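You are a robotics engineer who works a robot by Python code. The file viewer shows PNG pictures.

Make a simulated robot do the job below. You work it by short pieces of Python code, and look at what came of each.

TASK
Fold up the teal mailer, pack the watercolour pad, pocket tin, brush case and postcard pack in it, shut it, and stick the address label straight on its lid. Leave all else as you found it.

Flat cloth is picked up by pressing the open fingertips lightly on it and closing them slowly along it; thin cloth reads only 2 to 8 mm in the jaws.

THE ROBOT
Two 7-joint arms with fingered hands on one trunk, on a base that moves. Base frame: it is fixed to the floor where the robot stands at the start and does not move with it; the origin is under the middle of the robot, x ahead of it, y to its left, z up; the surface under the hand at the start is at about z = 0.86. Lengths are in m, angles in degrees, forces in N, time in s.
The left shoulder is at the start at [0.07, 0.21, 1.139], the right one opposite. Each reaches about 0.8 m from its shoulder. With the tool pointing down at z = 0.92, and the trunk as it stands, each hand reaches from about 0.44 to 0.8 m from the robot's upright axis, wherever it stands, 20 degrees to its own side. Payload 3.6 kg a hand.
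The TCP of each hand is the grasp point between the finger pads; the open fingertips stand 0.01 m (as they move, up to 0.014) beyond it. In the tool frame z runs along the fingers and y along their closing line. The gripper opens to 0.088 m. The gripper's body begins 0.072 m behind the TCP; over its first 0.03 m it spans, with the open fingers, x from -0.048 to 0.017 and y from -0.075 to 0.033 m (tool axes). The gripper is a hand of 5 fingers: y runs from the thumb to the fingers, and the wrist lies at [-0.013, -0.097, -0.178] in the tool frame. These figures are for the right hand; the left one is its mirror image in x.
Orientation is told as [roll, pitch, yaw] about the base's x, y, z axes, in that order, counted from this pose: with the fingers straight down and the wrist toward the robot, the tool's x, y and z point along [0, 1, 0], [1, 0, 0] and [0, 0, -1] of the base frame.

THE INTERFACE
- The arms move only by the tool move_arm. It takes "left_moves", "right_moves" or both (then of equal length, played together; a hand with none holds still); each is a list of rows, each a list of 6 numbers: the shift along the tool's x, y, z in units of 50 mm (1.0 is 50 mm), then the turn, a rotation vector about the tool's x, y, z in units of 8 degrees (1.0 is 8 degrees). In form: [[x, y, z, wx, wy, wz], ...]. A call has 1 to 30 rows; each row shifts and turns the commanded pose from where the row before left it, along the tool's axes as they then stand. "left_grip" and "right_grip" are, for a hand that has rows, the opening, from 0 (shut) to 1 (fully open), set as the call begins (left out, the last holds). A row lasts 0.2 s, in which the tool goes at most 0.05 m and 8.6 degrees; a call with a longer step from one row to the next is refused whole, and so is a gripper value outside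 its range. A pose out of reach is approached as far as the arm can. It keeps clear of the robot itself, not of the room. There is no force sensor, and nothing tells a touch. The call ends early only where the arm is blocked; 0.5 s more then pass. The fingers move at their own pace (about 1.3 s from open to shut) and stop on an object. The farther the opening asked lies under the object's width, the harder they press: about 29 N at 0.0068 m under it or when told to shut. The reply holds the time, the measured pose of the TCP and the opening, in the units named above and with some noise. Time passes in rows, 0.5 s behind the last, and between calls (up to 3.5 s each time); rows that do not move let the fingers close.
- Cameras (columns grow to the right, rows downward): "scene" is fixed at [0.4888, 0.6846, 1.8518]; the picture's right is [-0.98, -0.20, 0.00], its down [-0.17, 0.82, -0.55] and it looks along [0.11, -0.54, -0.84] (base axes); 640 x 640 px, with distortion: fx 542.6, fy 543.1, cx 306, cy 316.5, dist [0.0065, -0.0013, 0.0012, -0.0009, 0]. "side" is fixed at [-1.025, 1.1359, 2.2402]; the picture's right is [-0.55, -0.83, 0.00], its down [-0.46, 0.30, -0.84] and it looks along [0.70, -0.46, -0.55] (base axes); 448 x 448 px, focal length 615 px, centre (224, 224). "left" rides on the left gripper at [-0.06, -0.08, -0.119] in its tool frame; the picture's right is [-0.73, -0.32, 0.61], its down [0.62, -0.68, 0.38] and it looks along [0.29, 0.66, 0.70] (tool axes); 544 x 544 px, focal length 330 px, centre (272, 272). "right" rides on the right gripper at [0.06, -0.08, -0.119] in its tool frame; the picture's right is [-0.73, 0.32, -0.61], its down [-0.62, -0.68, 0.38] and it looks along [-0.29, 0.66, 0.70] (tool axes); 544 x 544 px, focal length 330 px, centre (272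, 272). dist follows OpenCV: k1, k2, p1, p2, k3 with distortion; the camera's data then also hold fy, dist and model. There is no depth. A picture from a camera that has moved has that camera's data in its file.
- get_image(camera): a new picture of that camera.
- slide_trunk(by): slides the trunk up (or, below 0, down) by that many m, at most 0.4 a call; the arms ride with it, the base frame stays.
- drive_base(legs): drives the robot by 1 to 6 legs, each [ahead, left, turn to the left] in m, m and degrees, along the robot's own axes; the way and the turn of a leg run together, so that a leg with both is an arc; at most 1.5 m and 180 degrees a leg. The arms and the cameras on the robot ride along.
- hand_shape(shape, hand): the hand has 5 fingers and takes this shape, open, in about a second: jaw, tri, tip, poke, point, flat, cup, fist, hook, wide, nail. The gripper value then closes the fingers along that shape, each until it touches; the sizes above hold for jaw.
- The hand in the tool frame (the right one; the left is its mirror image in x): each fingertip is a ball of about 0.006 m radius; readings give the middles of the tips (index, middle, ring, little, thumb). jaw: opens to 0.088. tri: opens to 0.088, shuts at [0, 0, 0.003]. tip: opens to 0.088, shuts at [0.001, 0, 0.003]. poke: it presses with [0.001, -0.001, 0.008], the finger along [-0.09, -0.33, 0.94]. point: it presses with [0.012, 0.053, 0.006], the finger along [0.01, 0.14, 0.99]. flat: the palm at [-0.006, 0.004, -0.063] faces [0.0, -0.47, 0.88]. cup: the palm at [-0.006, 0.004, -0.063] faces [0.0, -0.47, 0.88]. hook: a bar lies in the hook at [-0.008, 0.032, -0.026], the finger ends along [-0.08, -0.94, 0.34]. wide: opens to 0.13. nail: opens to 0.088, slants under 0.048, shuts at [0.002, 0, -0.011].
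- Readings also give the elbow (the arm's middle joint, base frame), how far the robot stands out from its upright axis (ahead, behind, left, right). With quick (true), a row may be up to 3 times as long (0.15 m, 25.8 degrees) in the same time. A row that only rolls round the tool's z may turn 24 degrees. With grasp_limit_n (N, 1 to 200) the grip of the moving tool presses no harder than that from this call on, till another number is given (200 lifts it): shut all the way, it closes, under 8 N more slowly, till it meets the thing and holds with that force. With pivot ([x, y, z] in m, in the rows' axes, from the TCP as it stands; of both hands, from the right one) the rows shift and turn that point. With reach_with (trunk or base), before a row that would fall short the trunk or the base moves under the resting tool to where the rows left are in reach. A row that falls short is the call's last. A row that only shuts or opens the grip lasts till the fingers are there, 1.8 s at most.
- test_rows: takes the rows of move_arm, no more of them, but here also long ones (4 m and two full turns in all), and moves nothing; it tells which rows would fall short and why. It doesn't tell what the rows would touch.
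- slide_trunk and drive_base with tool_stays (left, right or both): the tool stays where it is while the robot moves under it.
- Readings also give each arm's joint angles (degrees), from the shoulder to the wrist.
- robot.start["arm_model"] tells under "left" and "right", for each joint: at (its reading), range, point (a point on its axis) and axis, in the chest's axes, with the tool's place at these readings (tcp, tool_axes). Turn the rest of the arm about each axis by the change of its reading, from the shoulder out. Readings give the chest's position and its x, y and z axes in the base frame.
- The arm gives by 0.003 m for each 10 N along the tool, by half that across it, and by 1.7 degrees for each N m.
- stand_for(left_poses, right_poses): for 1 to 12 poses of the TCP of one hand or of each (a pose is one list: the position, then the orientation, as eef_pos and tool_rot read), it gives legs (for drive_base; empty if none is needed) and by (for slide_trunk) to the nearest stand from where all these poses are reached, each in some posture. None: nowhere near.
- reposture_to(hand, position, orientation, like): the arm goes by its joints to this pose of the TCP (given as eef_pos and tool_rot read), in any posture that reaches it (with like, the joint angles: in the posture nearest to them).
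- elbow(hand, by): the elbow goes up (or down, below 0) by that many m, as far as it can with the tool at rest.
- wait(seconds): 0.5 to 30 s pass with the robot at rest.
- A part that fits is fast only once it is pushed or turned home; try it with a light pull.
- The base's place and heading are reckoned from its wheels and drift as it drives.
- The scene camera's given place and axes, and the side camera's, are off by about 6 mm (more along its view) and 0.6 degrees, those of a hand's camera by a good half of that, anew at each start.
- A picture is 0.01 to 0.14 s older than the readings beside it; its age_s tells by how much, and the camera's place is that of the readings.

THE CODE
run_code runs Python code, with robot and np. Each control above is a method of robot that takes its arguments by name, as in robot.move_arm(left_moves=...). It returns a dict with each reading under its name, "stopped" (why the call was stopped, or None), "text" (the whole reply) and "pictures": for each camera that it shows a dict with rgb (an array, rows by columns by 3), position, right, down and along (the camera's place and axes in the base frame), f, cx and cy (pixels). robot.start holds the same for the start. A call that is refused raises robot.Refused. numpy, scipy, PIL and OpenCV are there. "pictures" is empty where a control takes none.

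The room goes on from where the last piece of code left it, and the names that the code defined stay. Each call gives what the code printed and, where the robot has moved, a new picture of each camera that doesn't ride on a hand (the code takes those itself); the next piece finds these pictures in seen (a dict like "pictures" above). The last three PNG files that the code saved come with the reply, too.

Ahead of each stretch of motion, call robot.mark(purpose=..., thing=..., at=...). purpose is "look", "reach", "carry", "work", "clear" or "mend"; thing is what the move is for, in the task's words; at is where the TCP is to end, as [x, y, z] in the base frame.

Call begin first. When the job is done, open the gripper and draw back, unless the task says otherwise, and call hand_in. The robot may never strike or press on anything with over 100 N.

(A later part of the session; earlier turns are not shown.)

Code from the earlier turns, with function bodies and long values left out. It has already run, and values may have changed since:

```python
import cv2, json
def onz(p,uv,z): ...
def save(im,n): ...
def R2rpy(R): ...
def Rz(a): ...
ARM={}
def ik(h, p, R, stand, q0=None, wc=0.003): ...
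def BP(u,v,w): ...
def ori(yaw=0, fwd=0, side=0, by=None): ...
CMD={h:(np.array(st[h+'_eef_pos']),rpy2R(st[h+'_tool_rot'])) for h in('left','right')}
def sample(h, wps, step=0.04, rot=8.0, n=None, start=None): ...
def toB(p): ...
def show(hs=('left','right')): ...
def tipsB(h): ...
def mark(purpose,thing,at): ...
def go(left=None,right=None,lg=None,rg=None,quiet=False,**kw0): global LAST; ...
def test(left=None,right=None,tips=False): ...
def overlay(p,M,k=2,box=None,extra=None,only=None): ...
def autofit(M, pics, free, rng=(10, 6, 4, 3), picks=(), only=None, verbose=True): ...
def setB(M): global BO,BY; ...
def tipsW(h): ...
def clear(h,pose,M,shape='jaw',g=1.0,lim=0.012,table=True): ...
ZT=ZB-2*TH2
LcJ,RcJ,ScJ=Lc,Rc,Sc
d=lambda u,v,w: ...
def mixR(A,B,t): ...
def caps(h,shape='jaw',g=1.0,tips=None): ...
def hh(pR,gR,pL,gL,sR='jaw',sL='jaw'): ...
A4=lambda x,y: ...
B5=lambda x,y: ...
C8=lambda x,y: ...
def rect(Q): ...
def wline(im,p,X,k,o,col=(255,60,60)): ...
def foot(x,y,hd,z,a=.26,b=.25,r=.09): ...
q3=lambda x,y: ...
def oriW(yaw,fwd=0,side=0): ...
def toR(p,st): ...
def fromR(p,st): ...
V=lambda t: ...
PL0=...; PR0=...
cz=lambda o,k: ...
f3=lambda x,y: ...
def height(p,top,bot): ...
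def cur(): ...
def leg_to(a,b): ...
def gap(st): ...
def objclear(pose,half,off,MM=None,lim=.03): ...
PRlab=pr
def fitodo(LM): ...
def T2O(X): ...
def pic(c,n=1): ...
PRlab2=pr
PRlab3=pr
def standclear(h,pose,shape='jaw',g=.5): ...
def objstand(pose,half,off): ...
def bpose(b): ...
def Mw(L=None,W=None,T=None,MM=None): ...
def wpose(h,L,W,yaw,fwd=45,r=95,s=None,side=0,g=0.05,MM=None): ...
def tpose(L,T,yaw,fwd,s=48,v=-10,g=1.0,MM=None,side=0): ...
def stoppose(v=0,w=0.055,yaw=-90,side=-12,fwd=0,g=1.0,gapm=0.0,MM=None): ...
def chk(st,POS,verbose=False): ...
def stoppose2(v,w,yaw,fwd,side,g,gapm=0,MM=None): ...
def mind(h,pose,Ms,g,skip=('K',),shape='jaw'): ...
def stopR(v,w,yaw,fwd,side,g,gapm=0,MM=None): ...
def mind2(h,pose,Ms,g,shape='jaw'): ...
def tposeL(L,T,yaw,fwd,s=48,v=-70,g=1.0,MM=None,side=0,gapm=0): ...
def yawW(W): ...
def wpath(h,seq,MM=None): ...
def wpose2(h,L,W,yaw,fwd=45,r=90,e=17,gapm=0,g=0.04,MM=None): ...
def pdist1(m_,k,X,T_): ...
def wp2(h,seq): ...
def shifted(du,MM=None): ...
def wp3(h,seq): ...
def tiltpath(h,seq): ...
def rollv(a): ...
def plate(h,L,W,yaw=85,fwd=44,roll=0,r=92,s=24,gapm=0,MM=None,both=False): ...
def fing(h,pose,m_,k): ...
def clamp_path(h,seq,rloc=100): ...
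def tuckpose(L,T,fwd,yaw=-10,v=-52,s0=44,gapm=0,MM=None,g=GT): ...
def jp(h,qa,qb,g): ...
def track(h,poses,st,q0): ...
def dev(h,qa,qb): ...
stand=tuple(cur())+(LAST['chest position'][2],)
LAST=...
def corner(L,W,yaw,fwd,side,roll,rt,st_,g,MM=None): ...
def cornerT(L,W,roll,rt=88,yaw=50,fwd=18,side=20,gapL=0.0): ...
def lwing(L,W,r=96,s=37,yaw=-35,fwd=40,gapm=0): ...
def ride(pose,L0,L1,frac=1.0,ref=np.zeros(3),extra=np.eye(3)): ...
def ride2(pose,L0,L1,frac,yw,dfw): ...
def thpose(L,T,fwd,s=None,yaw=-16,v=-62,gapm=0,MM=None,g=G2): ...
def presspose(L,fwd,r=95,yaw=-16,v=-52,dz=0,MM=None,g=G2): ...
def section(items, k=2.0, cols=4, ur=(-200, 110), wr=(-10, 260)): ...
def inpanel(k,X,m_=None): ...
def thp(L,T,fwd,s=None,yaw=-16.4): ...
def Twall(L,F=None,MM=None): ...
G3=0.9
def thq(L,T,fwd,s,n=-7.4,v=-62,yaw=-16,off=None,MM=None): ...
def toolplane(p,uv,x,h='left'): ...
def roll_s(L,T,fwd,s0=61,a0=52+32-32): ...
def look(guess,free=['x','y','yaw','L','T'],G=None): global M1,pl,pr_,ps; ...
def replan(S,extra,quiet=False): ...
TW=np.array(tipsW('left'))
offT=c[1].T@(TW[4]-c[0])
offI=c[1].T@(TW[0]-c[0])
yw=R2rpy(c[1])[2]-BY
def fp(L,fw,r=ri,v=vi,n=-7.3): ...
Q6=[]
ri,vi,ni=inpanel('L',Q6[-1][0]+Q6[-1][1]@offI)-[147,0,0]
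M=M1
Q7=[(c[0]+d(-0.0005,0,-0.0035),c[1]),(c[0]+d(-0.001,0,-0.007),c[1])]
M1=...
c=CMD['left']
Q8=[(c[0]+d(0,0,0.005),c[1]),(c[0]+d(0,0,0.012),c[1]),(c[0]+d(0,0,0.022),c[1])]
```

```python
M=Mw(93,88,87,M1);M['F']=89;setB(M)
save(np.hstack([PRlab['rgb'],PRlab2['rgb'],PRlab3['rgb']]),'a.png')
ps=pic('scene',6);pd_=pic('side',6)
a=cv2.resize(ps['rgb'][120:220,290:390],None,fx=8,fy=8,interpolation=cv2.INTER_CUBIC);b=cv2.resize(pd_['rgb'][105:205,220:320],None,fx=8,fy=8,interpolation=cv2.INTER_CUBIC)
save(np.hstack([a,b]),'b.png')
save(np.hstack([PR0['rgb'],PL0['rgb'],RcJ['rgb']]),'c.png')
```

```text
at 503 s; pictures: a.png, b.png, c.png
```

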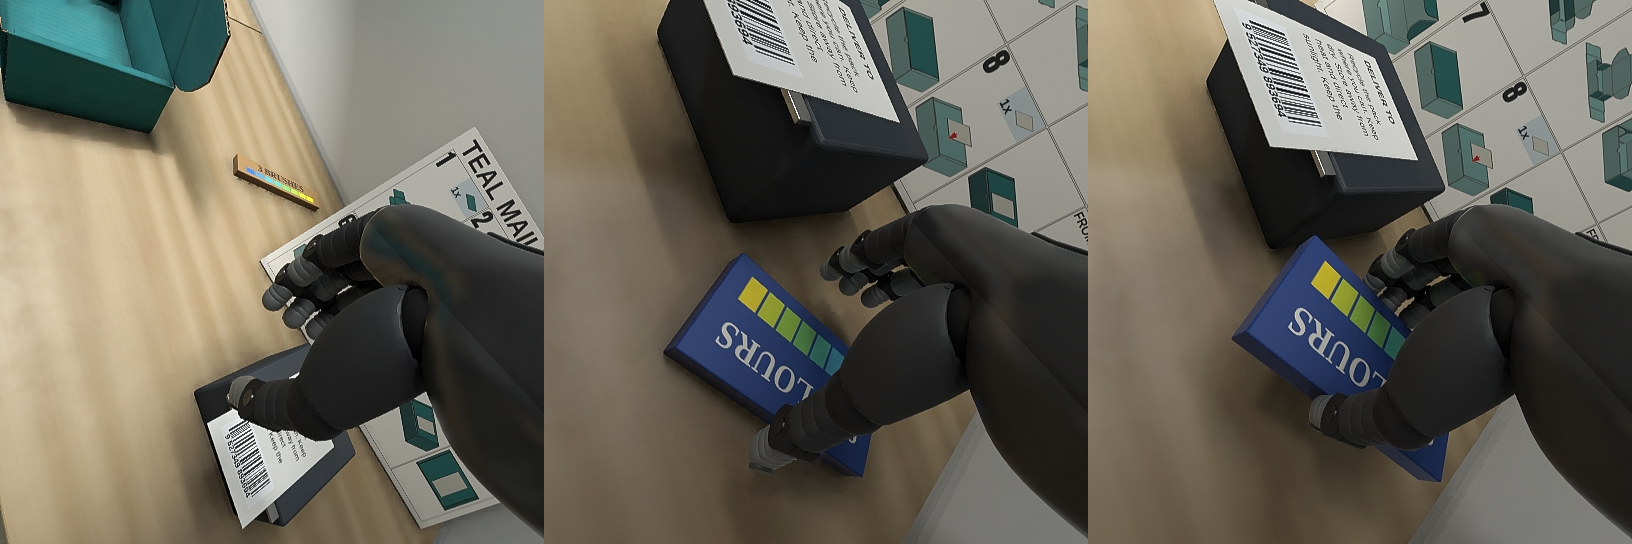

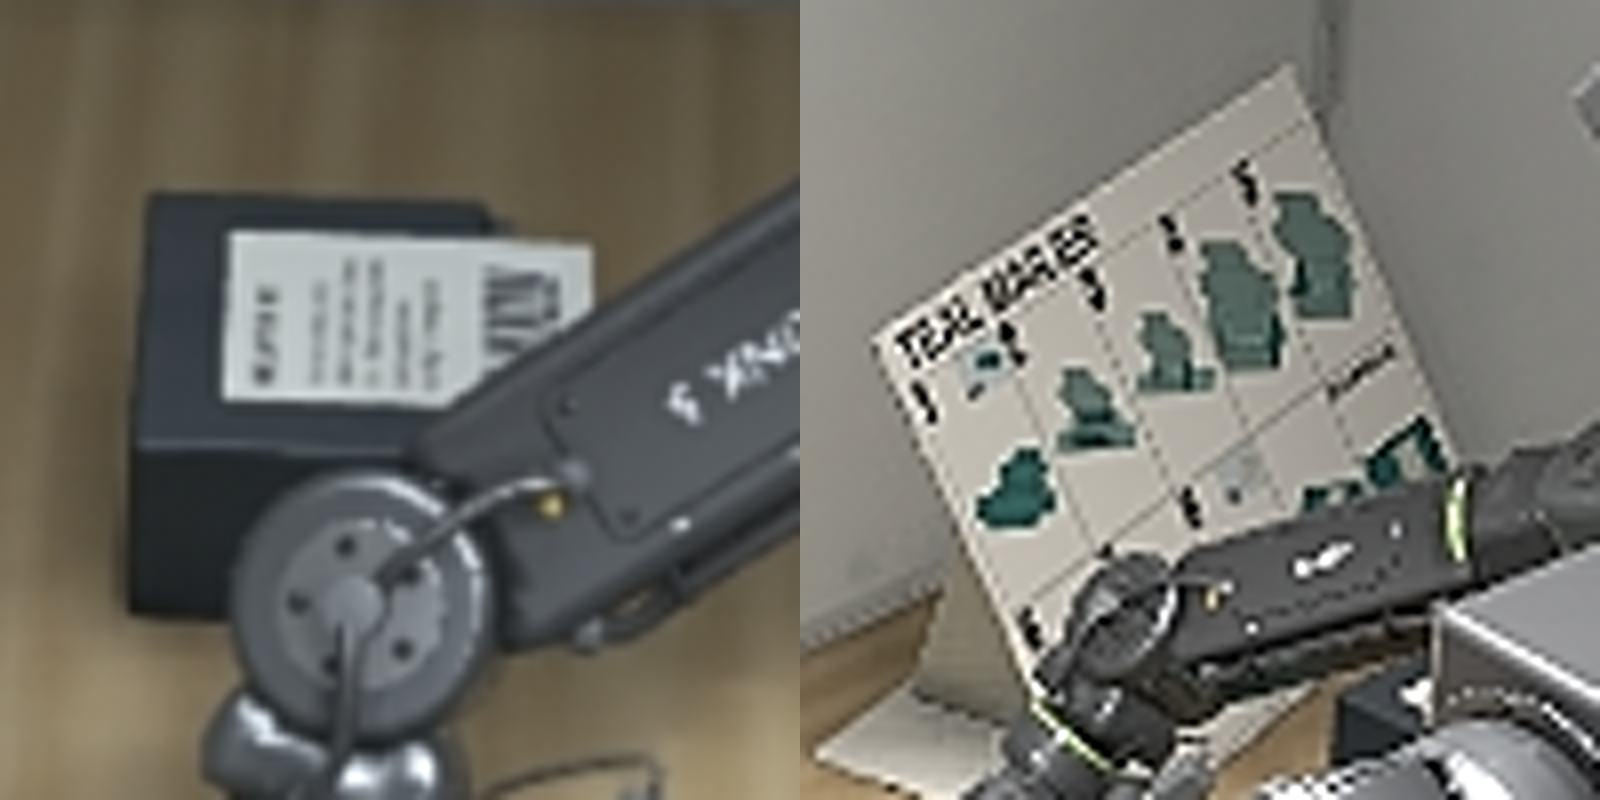

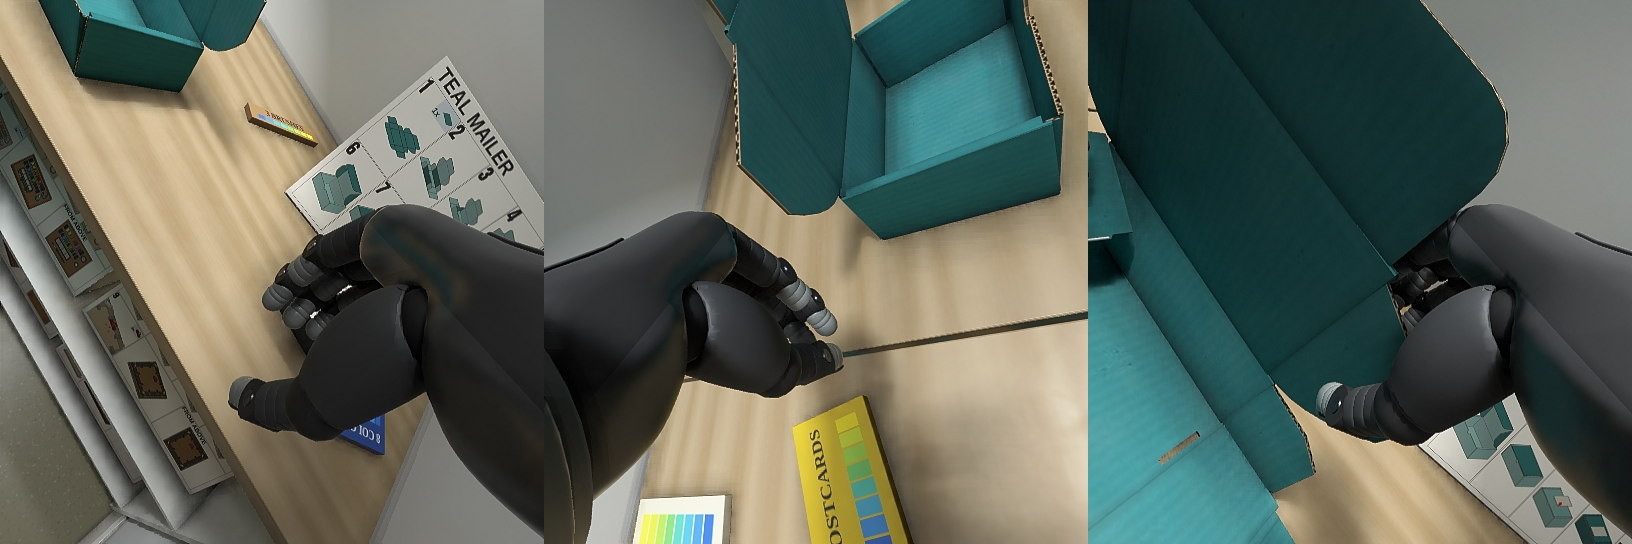

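```python
a=cv2.resize(PRlab['rgb'][390:540,370:520],None,fx=6,fy=6,interpolation=cv2.INTER_CUBIC)
b=cv2.resize(PRlab2['rgb'][80:230,350:500],None,fx=6,fy=6,interpolation=cv2.INTER_CUBIC)
save(np.clip(np.hstack([a,b]).astype(float)*1.5,0,255).astype(np.uint8),'a.png')
a=cv2.resize(PRlab2['rgb'][0:230,100:400],None,fx=3,fy=3,interpolation=cv2.INTER_CUBIC)
b=cv2.resize(PRlab3['rgb'][0:230,100:400],None,fx=3,fy=3,interpolation=cv2.INTER_CUBIC)
save((np.clip(np.hstack([a,b]).astype(float)/255,0,1)**0.6*255).astype(np.uint8),'b.png')
```

```text
at 503 s; pictures: a.png, b.png
```

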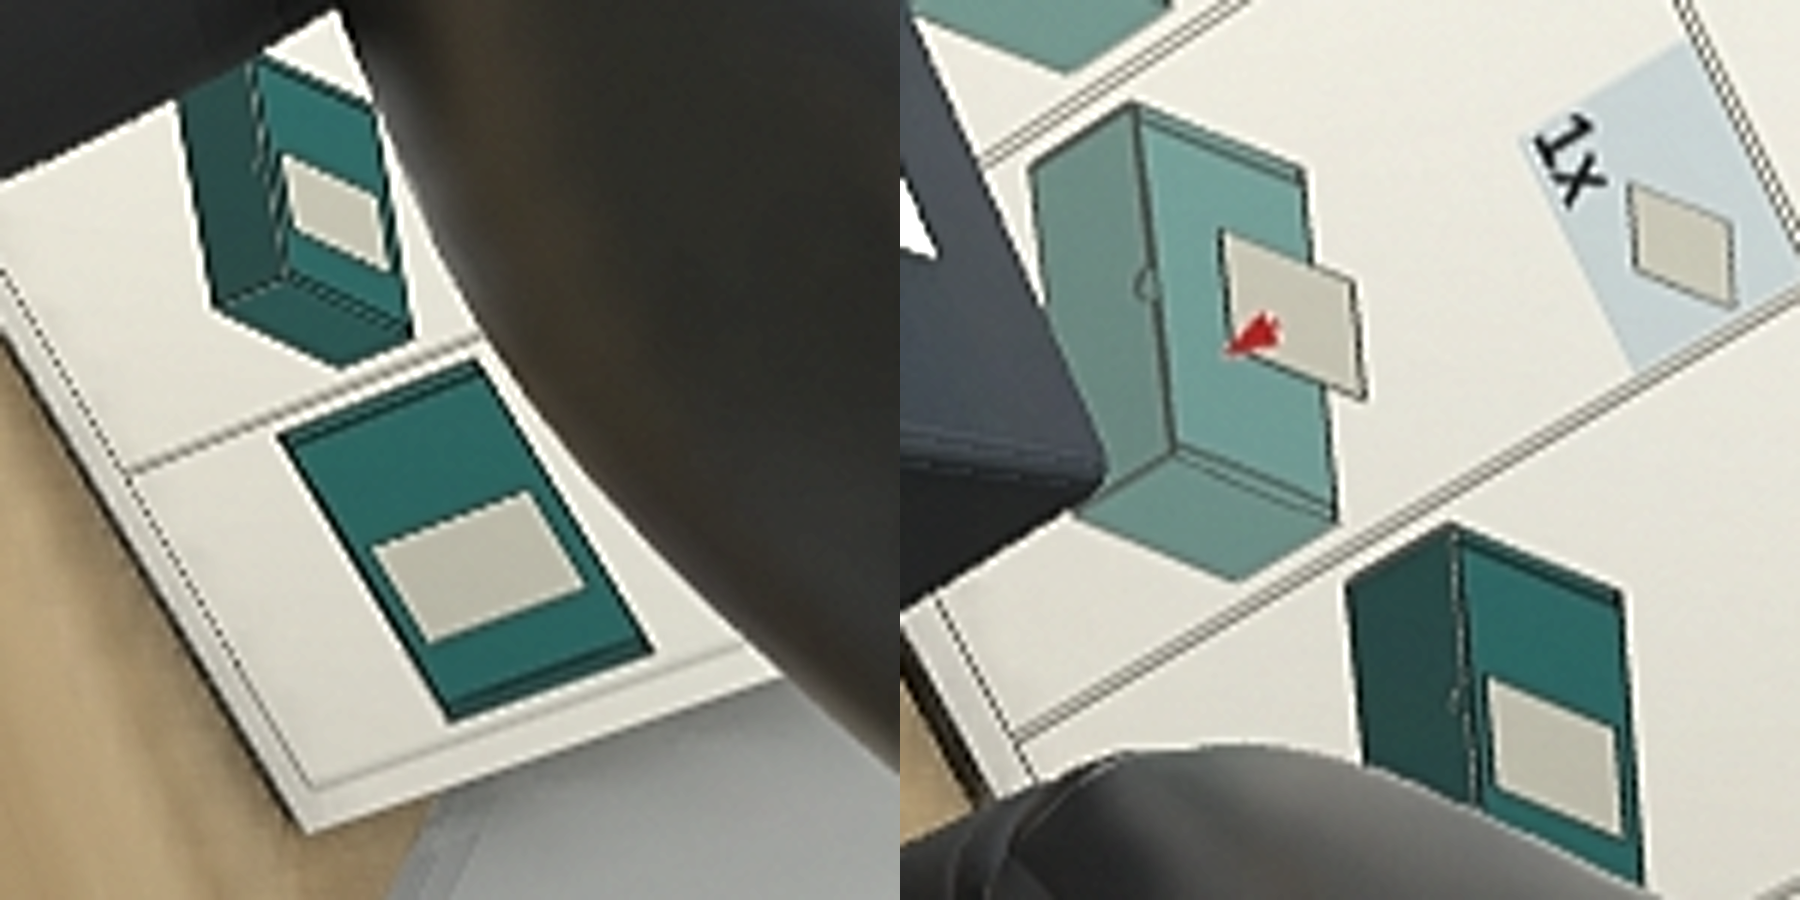

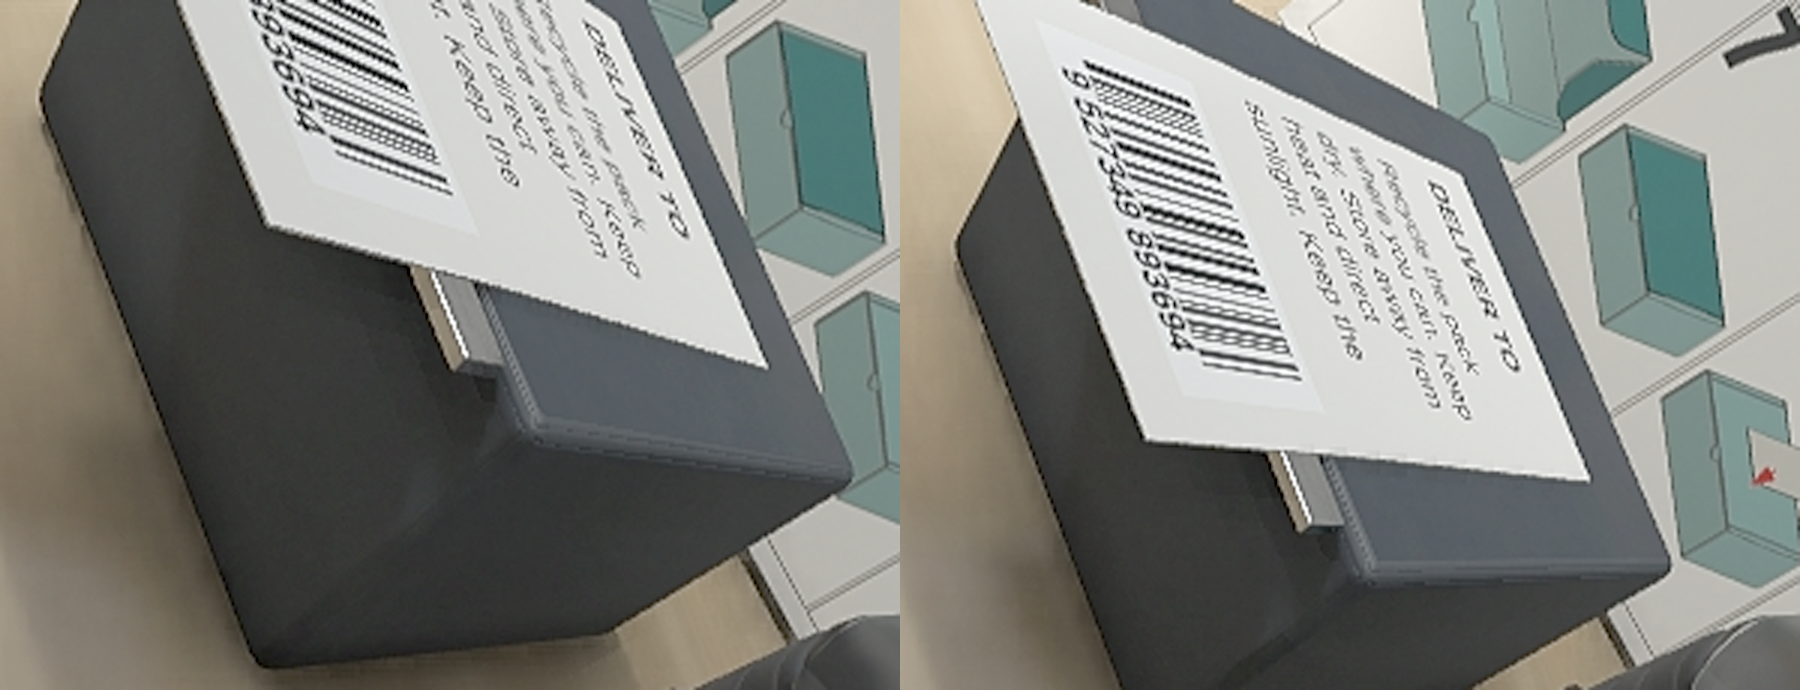

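```python
H=cv2.getPerspectiveTransform(np.float32([(280,435),(480,358),(655,650),(448,722)]),np.float32([(-73.5,115),(73.5,115),(73.5,-115),(-73.5,-115)]))
print(np.round(cv2.perspectiveTransform(np.float32([[(373,547),(530,490),(587,587),(430,645)]]),H)[0]))
f=cz((290,120),8)
LQ=[onz(ps,f(*uv),0.938) for uv in [(592,246),(230,231),(224,400)]];print(np.round(LQ,4))
print(stand,cur() if callable(cur) else cur)
print(np.round(R2rpy(CMD['right'][1]),1),np.round(CMD['right'][0],3),np.round(R2rpy(CMD['left'][1]),1))
print(ARM['right']['lo'],ARM['right']['hi'],ARM['left']['lo'],ARM['left']['hi'])
PK=np.array([0.583,-0.388,0.938])
POS=[('pk72','right',PK,oriW(8,72)),('pk60','right',PK,oriW(8,60)),('pk72y25','right',PK,oriW(28,72)),('pl62','right',BP(-0.04,0,0.092),ori(0,62)),('pl50','right',BP(-0.04,0,0.092),ori(0,50)),('pl62y20','right',BP(-0.04,0,0.092),ori(20,62)),
 ('pr','left',BP(0.03,0.01,0.085),ori(-45,20))]
for z in (1.33,1.28,1.23,1.18): chk((stand[0],stand[1],stand[2],z),POS)
chk((stand[0],stand[1],stand[2],1.25),POS,True)
```

```text
[[-57.  18.]
 [ 57.  17.]
 [ 56. -59.]
 [-57. -60.]]
[[ 0.5761 -0.4259  0.938 ]
 [ 0.689  -0.4092  0.938 ]
 [ 0.6763 -0.3325  0.938 ]]
(-0.0152, 0.0099, 3.9, 1.331) (-0.0152, 0.0099, 3.9)
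[12.  -5.  68.7] [0.595 0.011 0.914] [  0.   -7.  -14.2]
[ -66.  -23. -147.    2. -164.  -81. -172.] [170. 147. 147. 144. 164.  81. 172.] [ -66.  -23. -147.    2. -164.  -81. -172.] [170. 147. 147. 144. 164.  81. 172.]
(-0.0152, 0.0099, 3.9, 1.33) rpk72:23 | rpk60:45 | rpk72y25:-26 | rpl62:19 | rpl50:20 | rpl62y20:34 | lpr:56
(-0.0152, 0.0099, 3.9, 1.28) rpk72:37 | rpk60:54 | rpk72y25:9 | rpl62:21 | rpl50:20 | rpl62y20:36 | lpr:49
(-0.0152, 0.0099, 3.9, 1.23) rpk72:47 | rpk60:61 | rpk72y25:23 | rpl62:21 | rpl50:19 | rpl62y20:36 | lpr:46
(-0.0152, 0.0099, 3.9, 1.18) rpk72:55 | rpk60:53 | rpk72y25:32 | rpl62:20 | rpl50:16 | rpl62y20:33 | lpr:42
right pk72 [ 3. 33.  3. 68.  5. 38. 30.] 43 [ 0.11 -0.38  1.  ]
right pk60 [-1. 41. -1. 78.  9. 21. 32.] 60 [ 0.09 -0.41  1.02]
right pk72y25 [ 17.  43. -15.  45.   0.  63.  48.] 18 [ 0.16 -0.41  1.04]
right pl62 [  7.  -2. -54.  91. -92. -57.  88.] 21 [ 0.12 -0.18  0.95]
right pl50 [  7.  -3. -52.  97. -73. -58.  71.] 20 [ 0.12 -0.17  0.95]
right pl62y20 [ 13.  13. -59.  99. -80. -42.  93.] 36 [ 0.15 -0.26  0.96]
left pr [ 47.  40. -62.  96.  59. -34.  -0.] 47 [0.26 0.39 1.09]
(-0.0152, 0.0099, 3.9, 1.25) rpk72:43 | rpk60:60 | rpk72y25:18 | rpl62:21 | rpl50:20 | rpl62y20:36 | lpr:47
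at 503 s; pictures: none, as the robot has not moved
```

```python
st=(stand[0],stand[1],stand[2],1.332)
qn=np.array(LAST['right_joint angles'])
def ptrack(h,poses,st,q0):
    q=np.array(q0,float);o=[]
    for p_ in poses:
        r1=ik(h,p_[0],p_[1],st,q);q=r1[0];o.append((np.round(q).astype(int).tolist(),round(r1[2]),round(r1[1]*1000,1)))
    return o
for fw in (72,65):
  for gy in (0,10):
    Rg=oriW(8+gy,fw);pre=(PK-Rz(8)@np.array([0.05,0,0]),Rg)
    c=CMD['right']
    w1=(c[0]+d(0.004,-0.045,0.05),mixR(c[1],Rg,0.12));w2=(np.array([0.545,-0.22,0.99]),mixR(c[1],Rg,0.6))
    A=sample('right',[w1,w2,pre,(PK,Rg)])
    plc=(BP(-0.04,-0.021,0.092),ori(gy,fw-10))
    Bp=sample('right',[(PK+[-0.01,0,0.04],Rg),(plc[0]+[0,0,0.04],plc[1]),plc],start=(PK,Rg))
    print(fw,gy,len(A),len(Bp))
    for z in (1.332,1.26):
        o=ptrack('right',A+Bp,(st[0],st[1],st[2],z),qn);print(z,[x[1] for x in o],max(x[2] for x in o),o[len(A)-1][0],o[-1][0])
    print(test(None,A),test(None,A+Bp))
```

```text
72 0 14 15
1.332 [40, 49, 49, 51, 57, 53, 51, 51, 54, 47, 42, 34, 26, 22, 34, 40, 45, 46, 47, 47, 46, 45, 43, 39, 36, 31, 27, 23, 21] 0.1 [15, 28, -3, 36, 1, 59, 29] [5, -2, -51, 76, 76, 56, -72]
1.26 [41, 40, 38, 36, 43, 43, 40, 39, 43, 48, 45, 44, 42, 41, 48, 54, 52, 46, 42, 38, 35, 34, 33, 33, 35, 32, 28, 23, 23] 0.0 [4, 32, 2, 65, 4, 40, 30] [5, 0, -51, 92, 86, 54, -90]
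right hand would fall short: row 25 (row 25: the arm would meet the robot's body; short by 0.029 m and 1.0 degrees; another posture of the arm reaches the last pose; with reach_with the robot looks for a place from which the rows are in reach)
True False
72 10 13 15
1.332 [39, 48, 54, 60, 59, 56, 55, 53, 45, 36, 24, 13, 6, 22, 31, 38, 44, 46, 47, 48, 48, 48, 46, 42, 38, 34, 30, 29] 5.1 [29, 30, -16, 14, 0, 75, 36] [7, 6, -54, 81, 78, 48, -69]
1.26 [41, 43, 44, 47, 49, 45, 43, 47, 50, 44, 38, 31, 30, 38, 45, 49, 48, 45, 41, 37, 34, 33, 32, 33, 34, 35, 31, 30] 0.0 [9, 38, -5, 55, 0, 51, 40] [6, 7, -53, 97, 92, 46, -88]
right hand would fall short: row 27 (row 27: the arm would meet the robot's body; short by 0.007 m and 0.0 degrees; another posture of the arm reaches the last pose; with reach_with the robot looks for a place from which the rows are in reach)
True False
65 0 13 15
1.332 [40, 48, 46, 47, 55, 51, 48, 52, 54, 47, 43, 38, 36, 45, 50, 51, 51, 51, 47, 45, 43, 42, 40, 36, 32, 27, 23, 22] 0.0 [9, 31, -4, 50, 3, 45, 30] [5, -1, -52, 82, 88, 54, -83]
1.26 [41, 39, 35, 32, 40, 41, 38, 40, 44, 49, 45, 46, 51, 58, 54, 47, 41, 37, 33, 31, 29, 28, 29, 30, 32, 27, 22, 23] 0.1 [1, 39, -3, 72, 15, 30, 26] [5, 0, -51, 97, -81, -55, 79]
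right hand would fall short: row 22 (row 22: the arm would meet the robot's body; short by 0.007 m and 0.0 degrees; another posture of the arm reaches the last pose; with reach_with the robot looks for a place from which the rows are in reach)
True False
65 10 13 15
1.332 [38, 47, 52, 55, 58, 54, 53, 58, 49, 43, 34, 26, 23, 34, 42, 47, 49, 50, 50, 47, 44, 42, 41, 42, 38, 34, 30, 30] 0.1 [18, 35, -15, 36, 0, 58, 39] [7, 7, -54, 87, 92, 46, -82]
1.26 [40, 41, 42, 42, 48, 44, 42, 46, 50, 46, 43, 41, 40, 47, 49, 49, 46, 41, 36, 32, 30, 28, 28, 28, 30, 33, 30, 30] 0.0 [6, 43, -7, 63, 2, 41, 43] [6, 7, -52, 101, 106, 46, -102]
right hand would fall short: row 25 (row 25: the arm would meet the robot's body; short by 0.032 m and 1.0 degrees; another posture of the arm reaches the last pose; with reach_with the robot looks for a place from which the rows are in reach)
True False
at 503 s; pictures: scene, side
```

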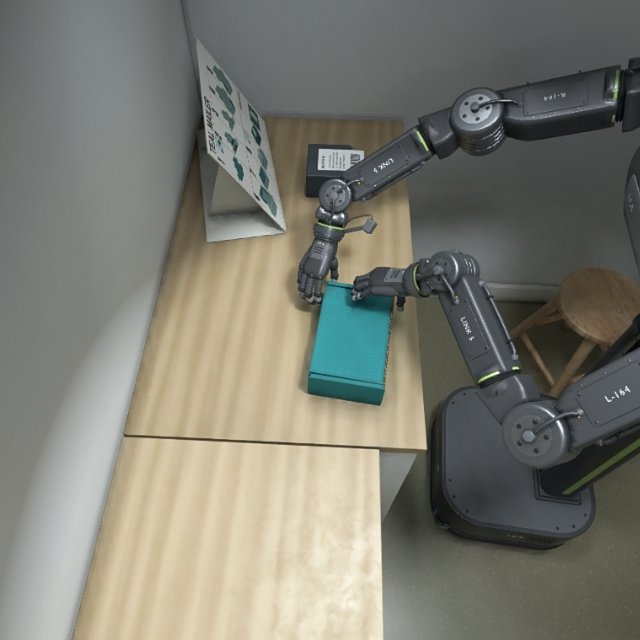

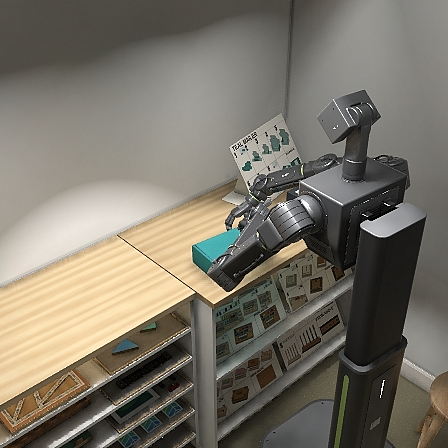

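```python
cl=CMD['left']
LW=(BP(0.02,0.10,0.165),ori(-55,12))
Lp=[(cl[0]+d(0,0.03,0.04),mixR(cl[1],LW[1],0.15)),LW]
for fw in (72,66):
  for gy in (0,10):
    Rg=oriW(8+gy,fw);pre=(PK-Rz(8)@np.array([0.05,0,0]),Rg)
    c=CMD['right']
    w1=(c[0]+d(0.004,-0.045,0.05),mixR(c[1],Rg,0.12));w2=(np.array([0.545,-0.22,0.99]),mixR(c[1],Rg,0.6))
    A=sample('right',[w1,w2,pre,(PK,Rg)])
    plc=(BP(-0.04,-0.021,0.092),ori(gy,fw-10))
    Bp=sample('right',[(PK+[-0.01,0,0.04],Rg),(plc[0]+[0,0,0.04],plc[1]),plc],start=(PK,Rg))
    La=sample('left',Lp,n=len(A))
    print(fw,gy,test(La+[La[-1]]*len(Bp),A+Bp))
print(ptrack('left',La,st,LAST['left_joint angles'])[::3])
```

```text
right hand would fall short: row 25 (row 25: the arm would meet the robot's body; short by 0.029 m and 1.0 degrees; another posture of the arm reaches the last pose; with reach_with the robot looks for a place from which the rows are in reach)
72 0 False
right hand would fall short: row 27 (row 27: the arm would meet the robot's body; short by 0.007 m and 0.0 degrees; another posture of the arm reaches the last pose; with reach_with the robot looks for a place from which the rows are in reach)
72 10 False
right hand would fall short: row 23 (row 23: the arm would meet the robot's body; short by 0.028 m and 1.0 degrees; another posture of the arm reaches the last pose; with reach_with the robot looks for a place from which the rows are in reach)
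66 0 False
right hand would fall short: row 25 (row 25: the arm would meet the robot's body; short by 0.014 m and 0.0 degrees; another posture of the arm reaches the last pose; with reach_with the robot looks for a place from which the rows are in reach)
66 10 False
[([67, 28, -100, 106, 20, -61, 80], 20, np.float64(0.0)), ([64, 37, -91, 110, 26, -55, 63], 26, np.float64(0.0)), ([56, 44, -77, 107, 40, -45, 34], 36, np.float64(0.0)), ([53, 48, -69, 100, 65, -39, 1], 42, np.float64(0.0)), ([53, 49, -64, 89, 92, -43, -34], 38, np.float64(0.0))]
at 503 s; pictures: scene, side
```

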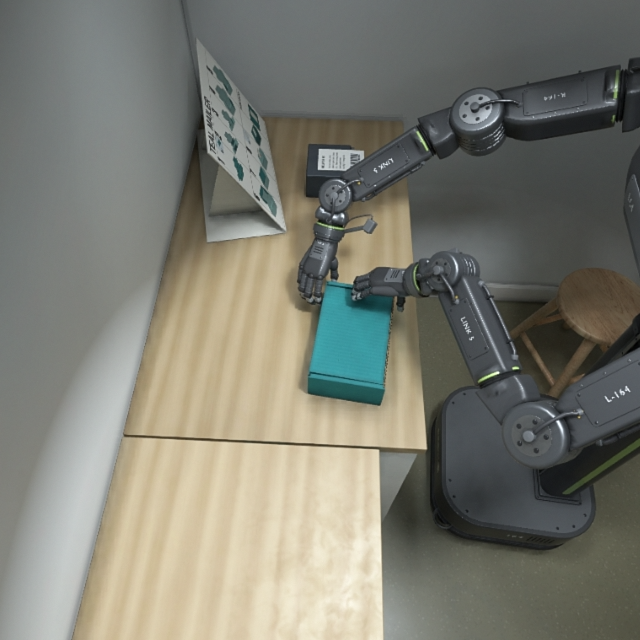

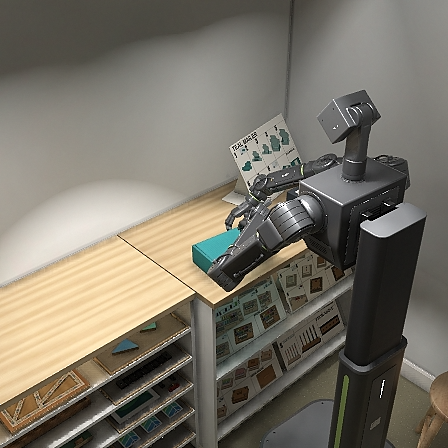

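```python
Rg=oriW(8.5,72);pre=(PK-Rz(8.5)@np.array([0.06,0,-0.022]),Rg)
c=CMD['right']
w0=(c[0]+d(0.007,-0.012,0.03),c[1])
w1=(c[0]+d(0.002,-0.06,0.075),mixR(c[1],Rg,0.12));w2=(np.array([0.545,-0.22,1.0]),mixR(c[1],Rg,0.6))
A=sample('right',[w0,w1,w2,pre]);La=sample('left',Lp,n=len(A)//2)
def dispclear(h,pose,shape='jaw',g=.6):
    N,X,r=caps(h,shape,g);W_=X@pose[1].T+pose[0];Y=(W_-np.array([0.664,-0.3745,0.899]))@Rz(8.5)
    D=np.linalg.norm(np.maximum(np.abs(Y)-[0.058,0.06,0.038],0),axis=1)-r
    Y=(W_-np.array([0.626,-0.379,0.938]))@Rz(8.5);E=np.linalg.norm(np.maximum(np.abs(Y)-[0.057,0.039,0.001],0),axis=1)-r
    on=W_@np.array([0.988,0.156,0]);T_=np.hypot(np.maximum(0.385-on,0),np.maximum(W_[:,2]-ZT,0))-r
    return 'disp:%s %.0f label:%s %.0f table:%s %.0f'%(N[D.argmin()],D.min()*1000,N[E.argmin()],E.min()*1000,N[T_.argmin()],T_.min()*1000)
for i,q in enumerate(A): print(np.round(q[0],3),clear('right',q,M,'jaw',0.6,0.02,False),standclear('right',q),dispclear('right',q),hh(q,0.6,La[min(i,len(La)-1)],G3))
print(dispclear('right',pre,g=1),dispclear('right',(PK,Rg),g=.35))
for q in La: print(clear('left',q,M,'jaw',G3,0.03))
print(test(La,A))
```

```text
[ 0.602 -0.005  0.948] K:index 12, L:index 12 stand:palm 174 disp:wrist 218 label:wrist 232 table:thumb 75 indexP-middle 79
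[ 0.599 -0.034  0.975]  stand:littleP 179 disp:wrist 211 label:wrist 223 table:thumb 99 index-index 95
[ 0.594 -0.063  0.99 ]  stand:little 174 disp:wrist 198 label:wrist 208 table:thumb 112 index-index 129
[ 0.584 -0.093  0.992]  stand:little 167 disp:wrist 179 label:wrist 185 table:thumb 111 index-index 177
[ 0.575 -0.123  0.994]  stand:little 167 disp:wrist 165 label:wrist 166 table:thumb 110 index-index 231
[ 0.566 -0.153  0.996]  stand:ring 176 disp:thumb 157 label:wrist 151 table:thumb 109 index-index 289
[ 0.556 -0.183  0.998]  stand:ring 187 disp:thumb 136 label:wrist 143 table:thumb 108 index-index 320
[ 0.547 -0.213  1.   ]  stand:ring 203 disp:thumb 118 label:thumb 125 table:thumb 108 index-index 352
[ 0.542 -0.248  0.994]  stand:middle 217 disp:thumb 95 label:thumb 95 table:thumb 100 index-index 390
[ 0.537 -0.285  0.985]  stand:middle 231 disp:thumb 78 label:thumb 65 table:thumb 89 index-index 430
[ 0.533 -0.323  0.977]  stand:index 245 disp:thumb 73 label:thumb 43 table:thumb 79 index-index 470
[ 0.528 -0.36   0.968]  stand:index 259 disp:middle 77 label:thumb 42 table:thumb 70 index-index 510
[ 0.524 -0.397  0.96 ]  stand:thumb 272 disp:middle 83 label:thumb 50 table:thumb 60 cam-index 548
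disp:middle 90 label:thumb 60 table:thumb 44 disp:middle 19 label:index 12 table:cam 19






True
at 503 s; pictures: scene, side
```

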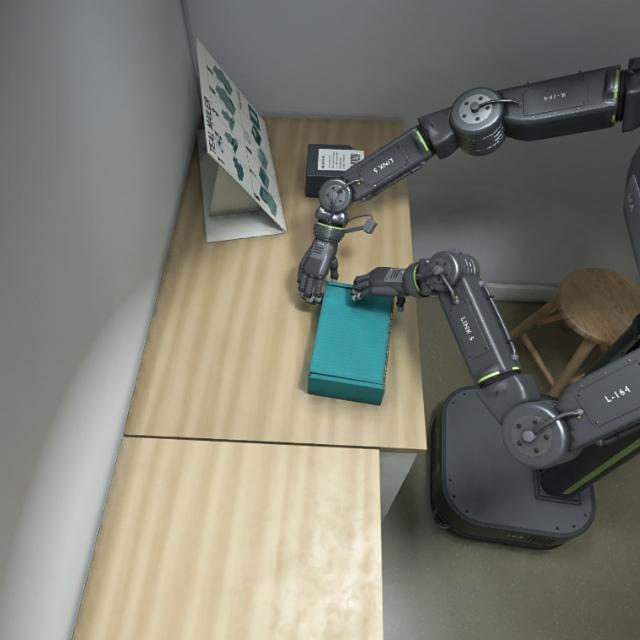

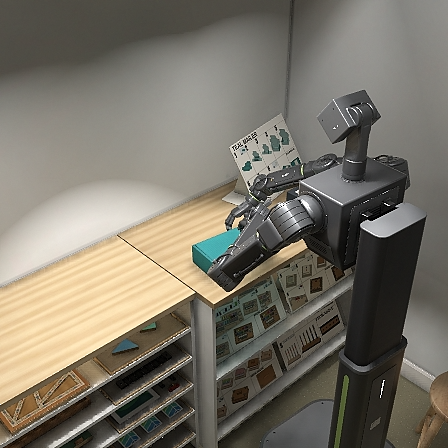

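```python
mark('reach','address label',PK)
ok=go(La,A,lg=0.3)
if ok:
    LAST=robot.hand_shape(shape='tri',hand='right');print(LAST['stopped']);show()
    print(np.round(np.array(LAST['right_fingertips'])*1000,1));print(np.round(np.array(LAST['left_fingertips'])*1000,1))
    ps=pic('scene',6);pr_=pic('right',3);pl=pic('left',2)
    save(cv2.resize(ps['rgb'][110:230,290:450],None,fx=8,fy=8,interpolation=cv2.INTER_CUBIC),'a.png')
    save(cv2.resize(np.hstack([pl['rgb'],pr_['rgb']]),None,fx=1.5,fy=1.5),'b.png')
```

```text
left B [ 19.2 100.7 166.2] err mm [-0.8  0.7  1.2] deg [0.1 0.6 0. ] w 0.0396 q [50, 49, -60, 91, 89, -45, -33]
right B [  -6.2 -506.2   98.4] err mm [-1.6 -1.   2.1] deg [-0.3  0.1  0. ] w 0.0526 q [-3, 22, 20, 63, -18, 51, 41]
t 507.3 chest [-0.0127, 0.0112, 1.333] stopped None
None
left B [ 19.2 100.7 166.2] err mm [-0.8  0.7  1.2] deg [0.1 0.6 0. ] w 0.0396 q [50, 49, -60, 91, 89, -45, -33]
right B [  -6.4 -506.6   98.8] err mm [-1.8 -1.4  2.5] deg [-0.3  0.1  0. ] w 0.0788 q [-3, 22, 20, 63, -18, 51, 41]
t 508.2 chest [-0.0128, 0.0111, 1.333] stopped None
[[  6.4  50.6   2.6]
 [ -7.5  49.7   3.4]
 [-21.1  -6.2 -42.4]
 [-31.2  -7.6 -48. ]
 [ -0.2 -49.2   0.8]]
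[[ -4.1  24.5   3.5]
 [  9.1  25.7   2.4]
 [ 23.6  26.    0.9]
 [ 36.   28.3 -10.7]
 [  0.6 -26.9   1.8]]
at 508 s; pictures: scene, side, a.png, b.png
```

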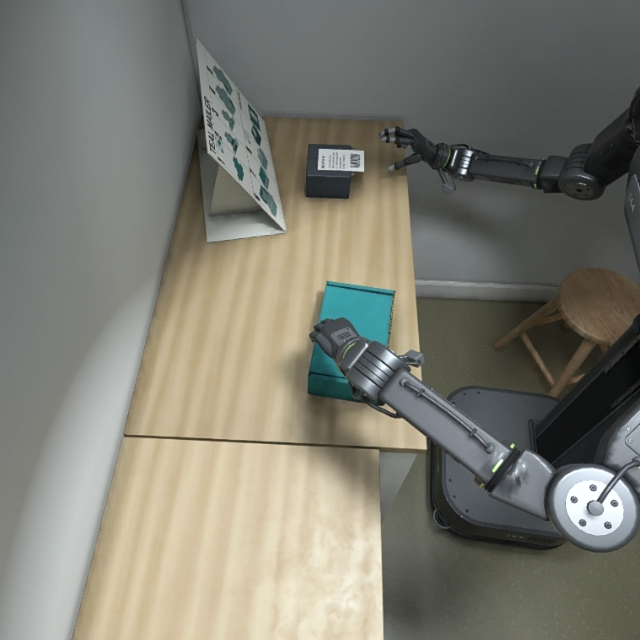

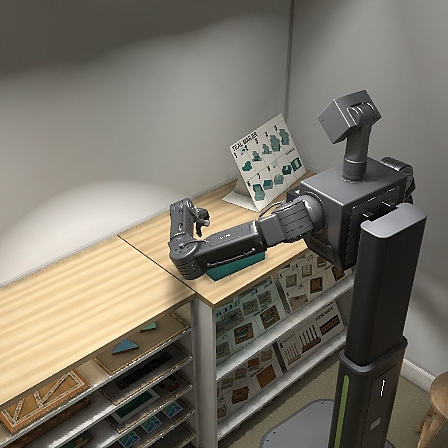

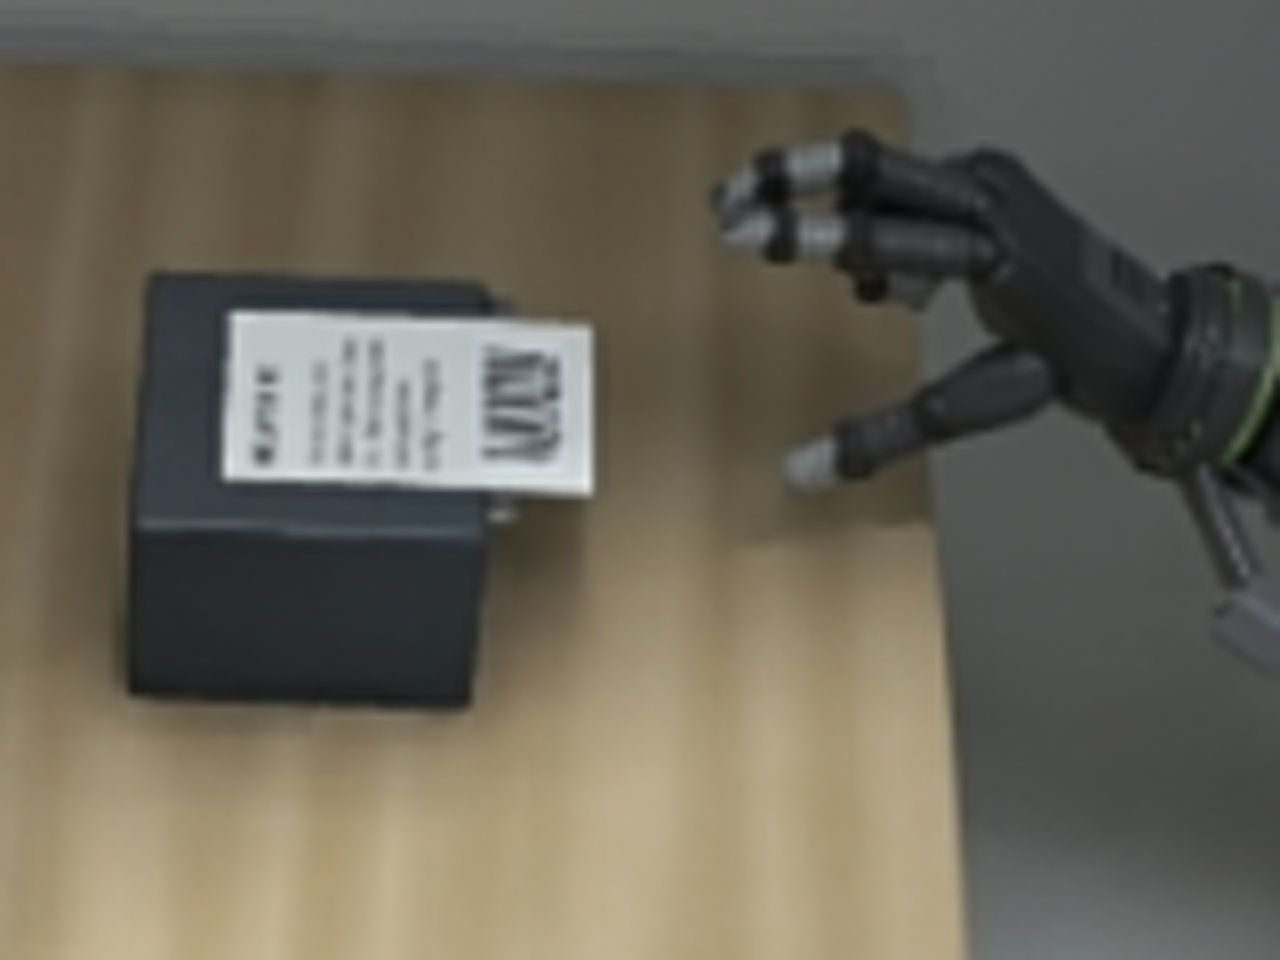

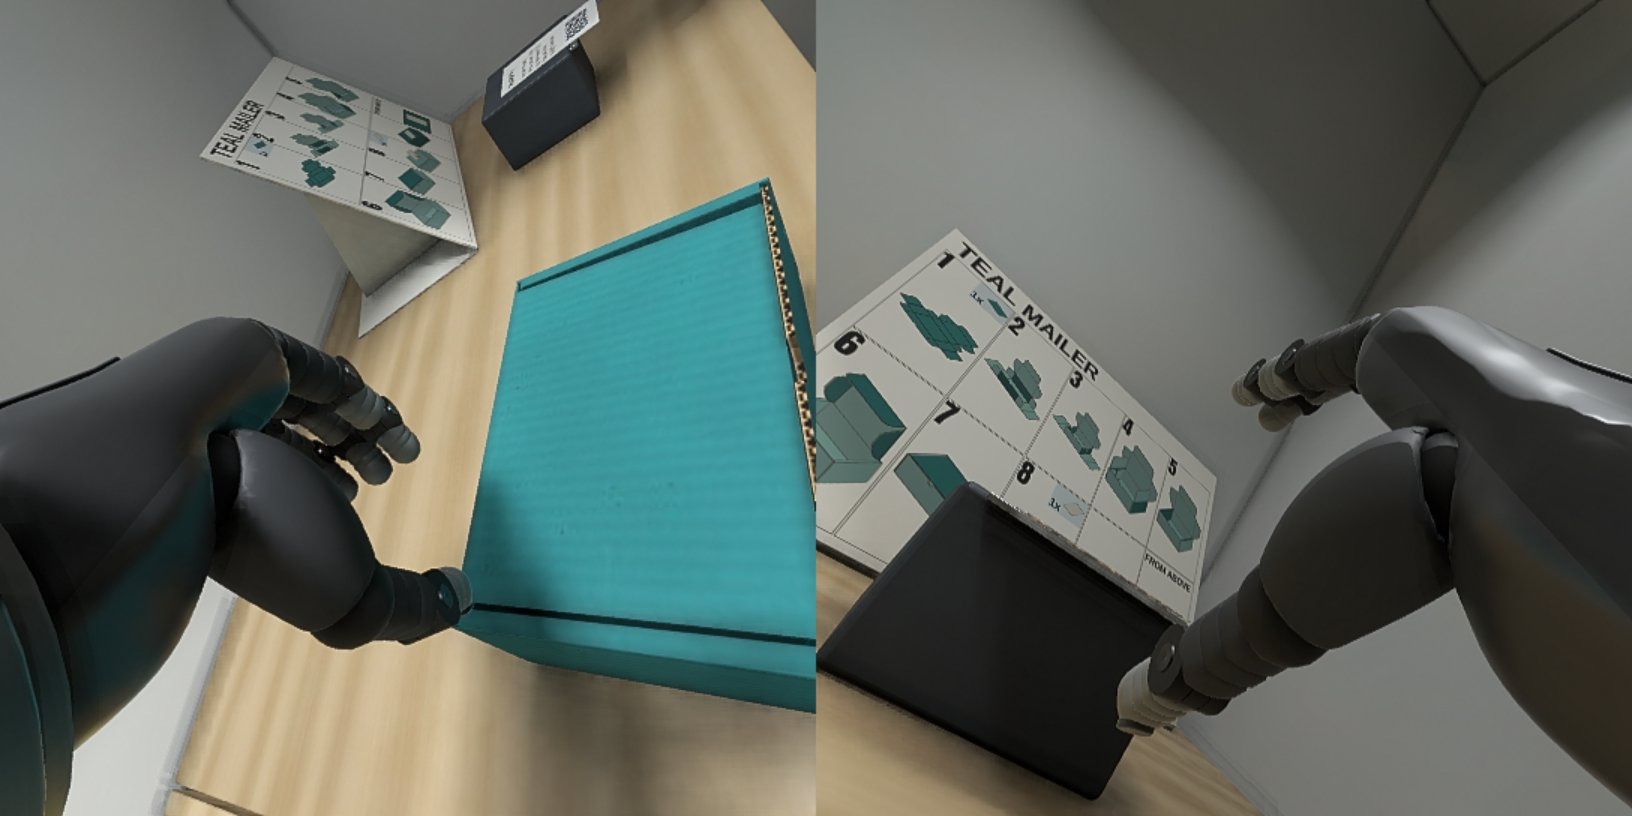

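```python
f=cz((290,110),8)
LS={'FL':f(591,495),'FR':f(593,326),'BR':f(230,311),'BL':f(223,480)}
LQ={k:onz(ps,uv,0.938) for k,uv in LS.items()};print({k:np.round(v,4) for k,v in LQ.items()});rect([LQ['FR'],LQ['BR'],LQ['BL'],LQ['FL']])
q=dict(pr_);q['rgb']=(np.clip(pr_['rgb'].astype(float)/255*1.6,0,1)**0.6*255).astype(np.uint8)
a=overlay(q,M,7,(90,300,270,440),extra=list(LQ.values()),only=['x']);save(a,'a.png')
b=overlay(pl,M,8,(310,0,420,90),extra=list(LQ.values()),only=['x']);save(b,'b.png')
save(overlay(ps,M,8,(370,115,450,195),extra=list(np.array(tipsW('right'))),only=['x']),'c.png')
print(pr_['position'])
```

```text
{'FL': array([ 0.5654, -0.3492,  0.938 ]), 'FR': array([ 0.5758, -0.426 ,  0.938 ]), 'BR': array([ 0.689 , -0.4092,  0.938 ]), 'BL': array([ 0.6766, -0.3325,  0.938 ])}
c [ 0.6267 -0.3792  0.938 ] e1 0.1135 @8.5 e2 0.0776 @98.5
[ 0.38014319 -0.35733217  0.92779866]
at 508 s; pictures: a.png, b.png, c.png
```

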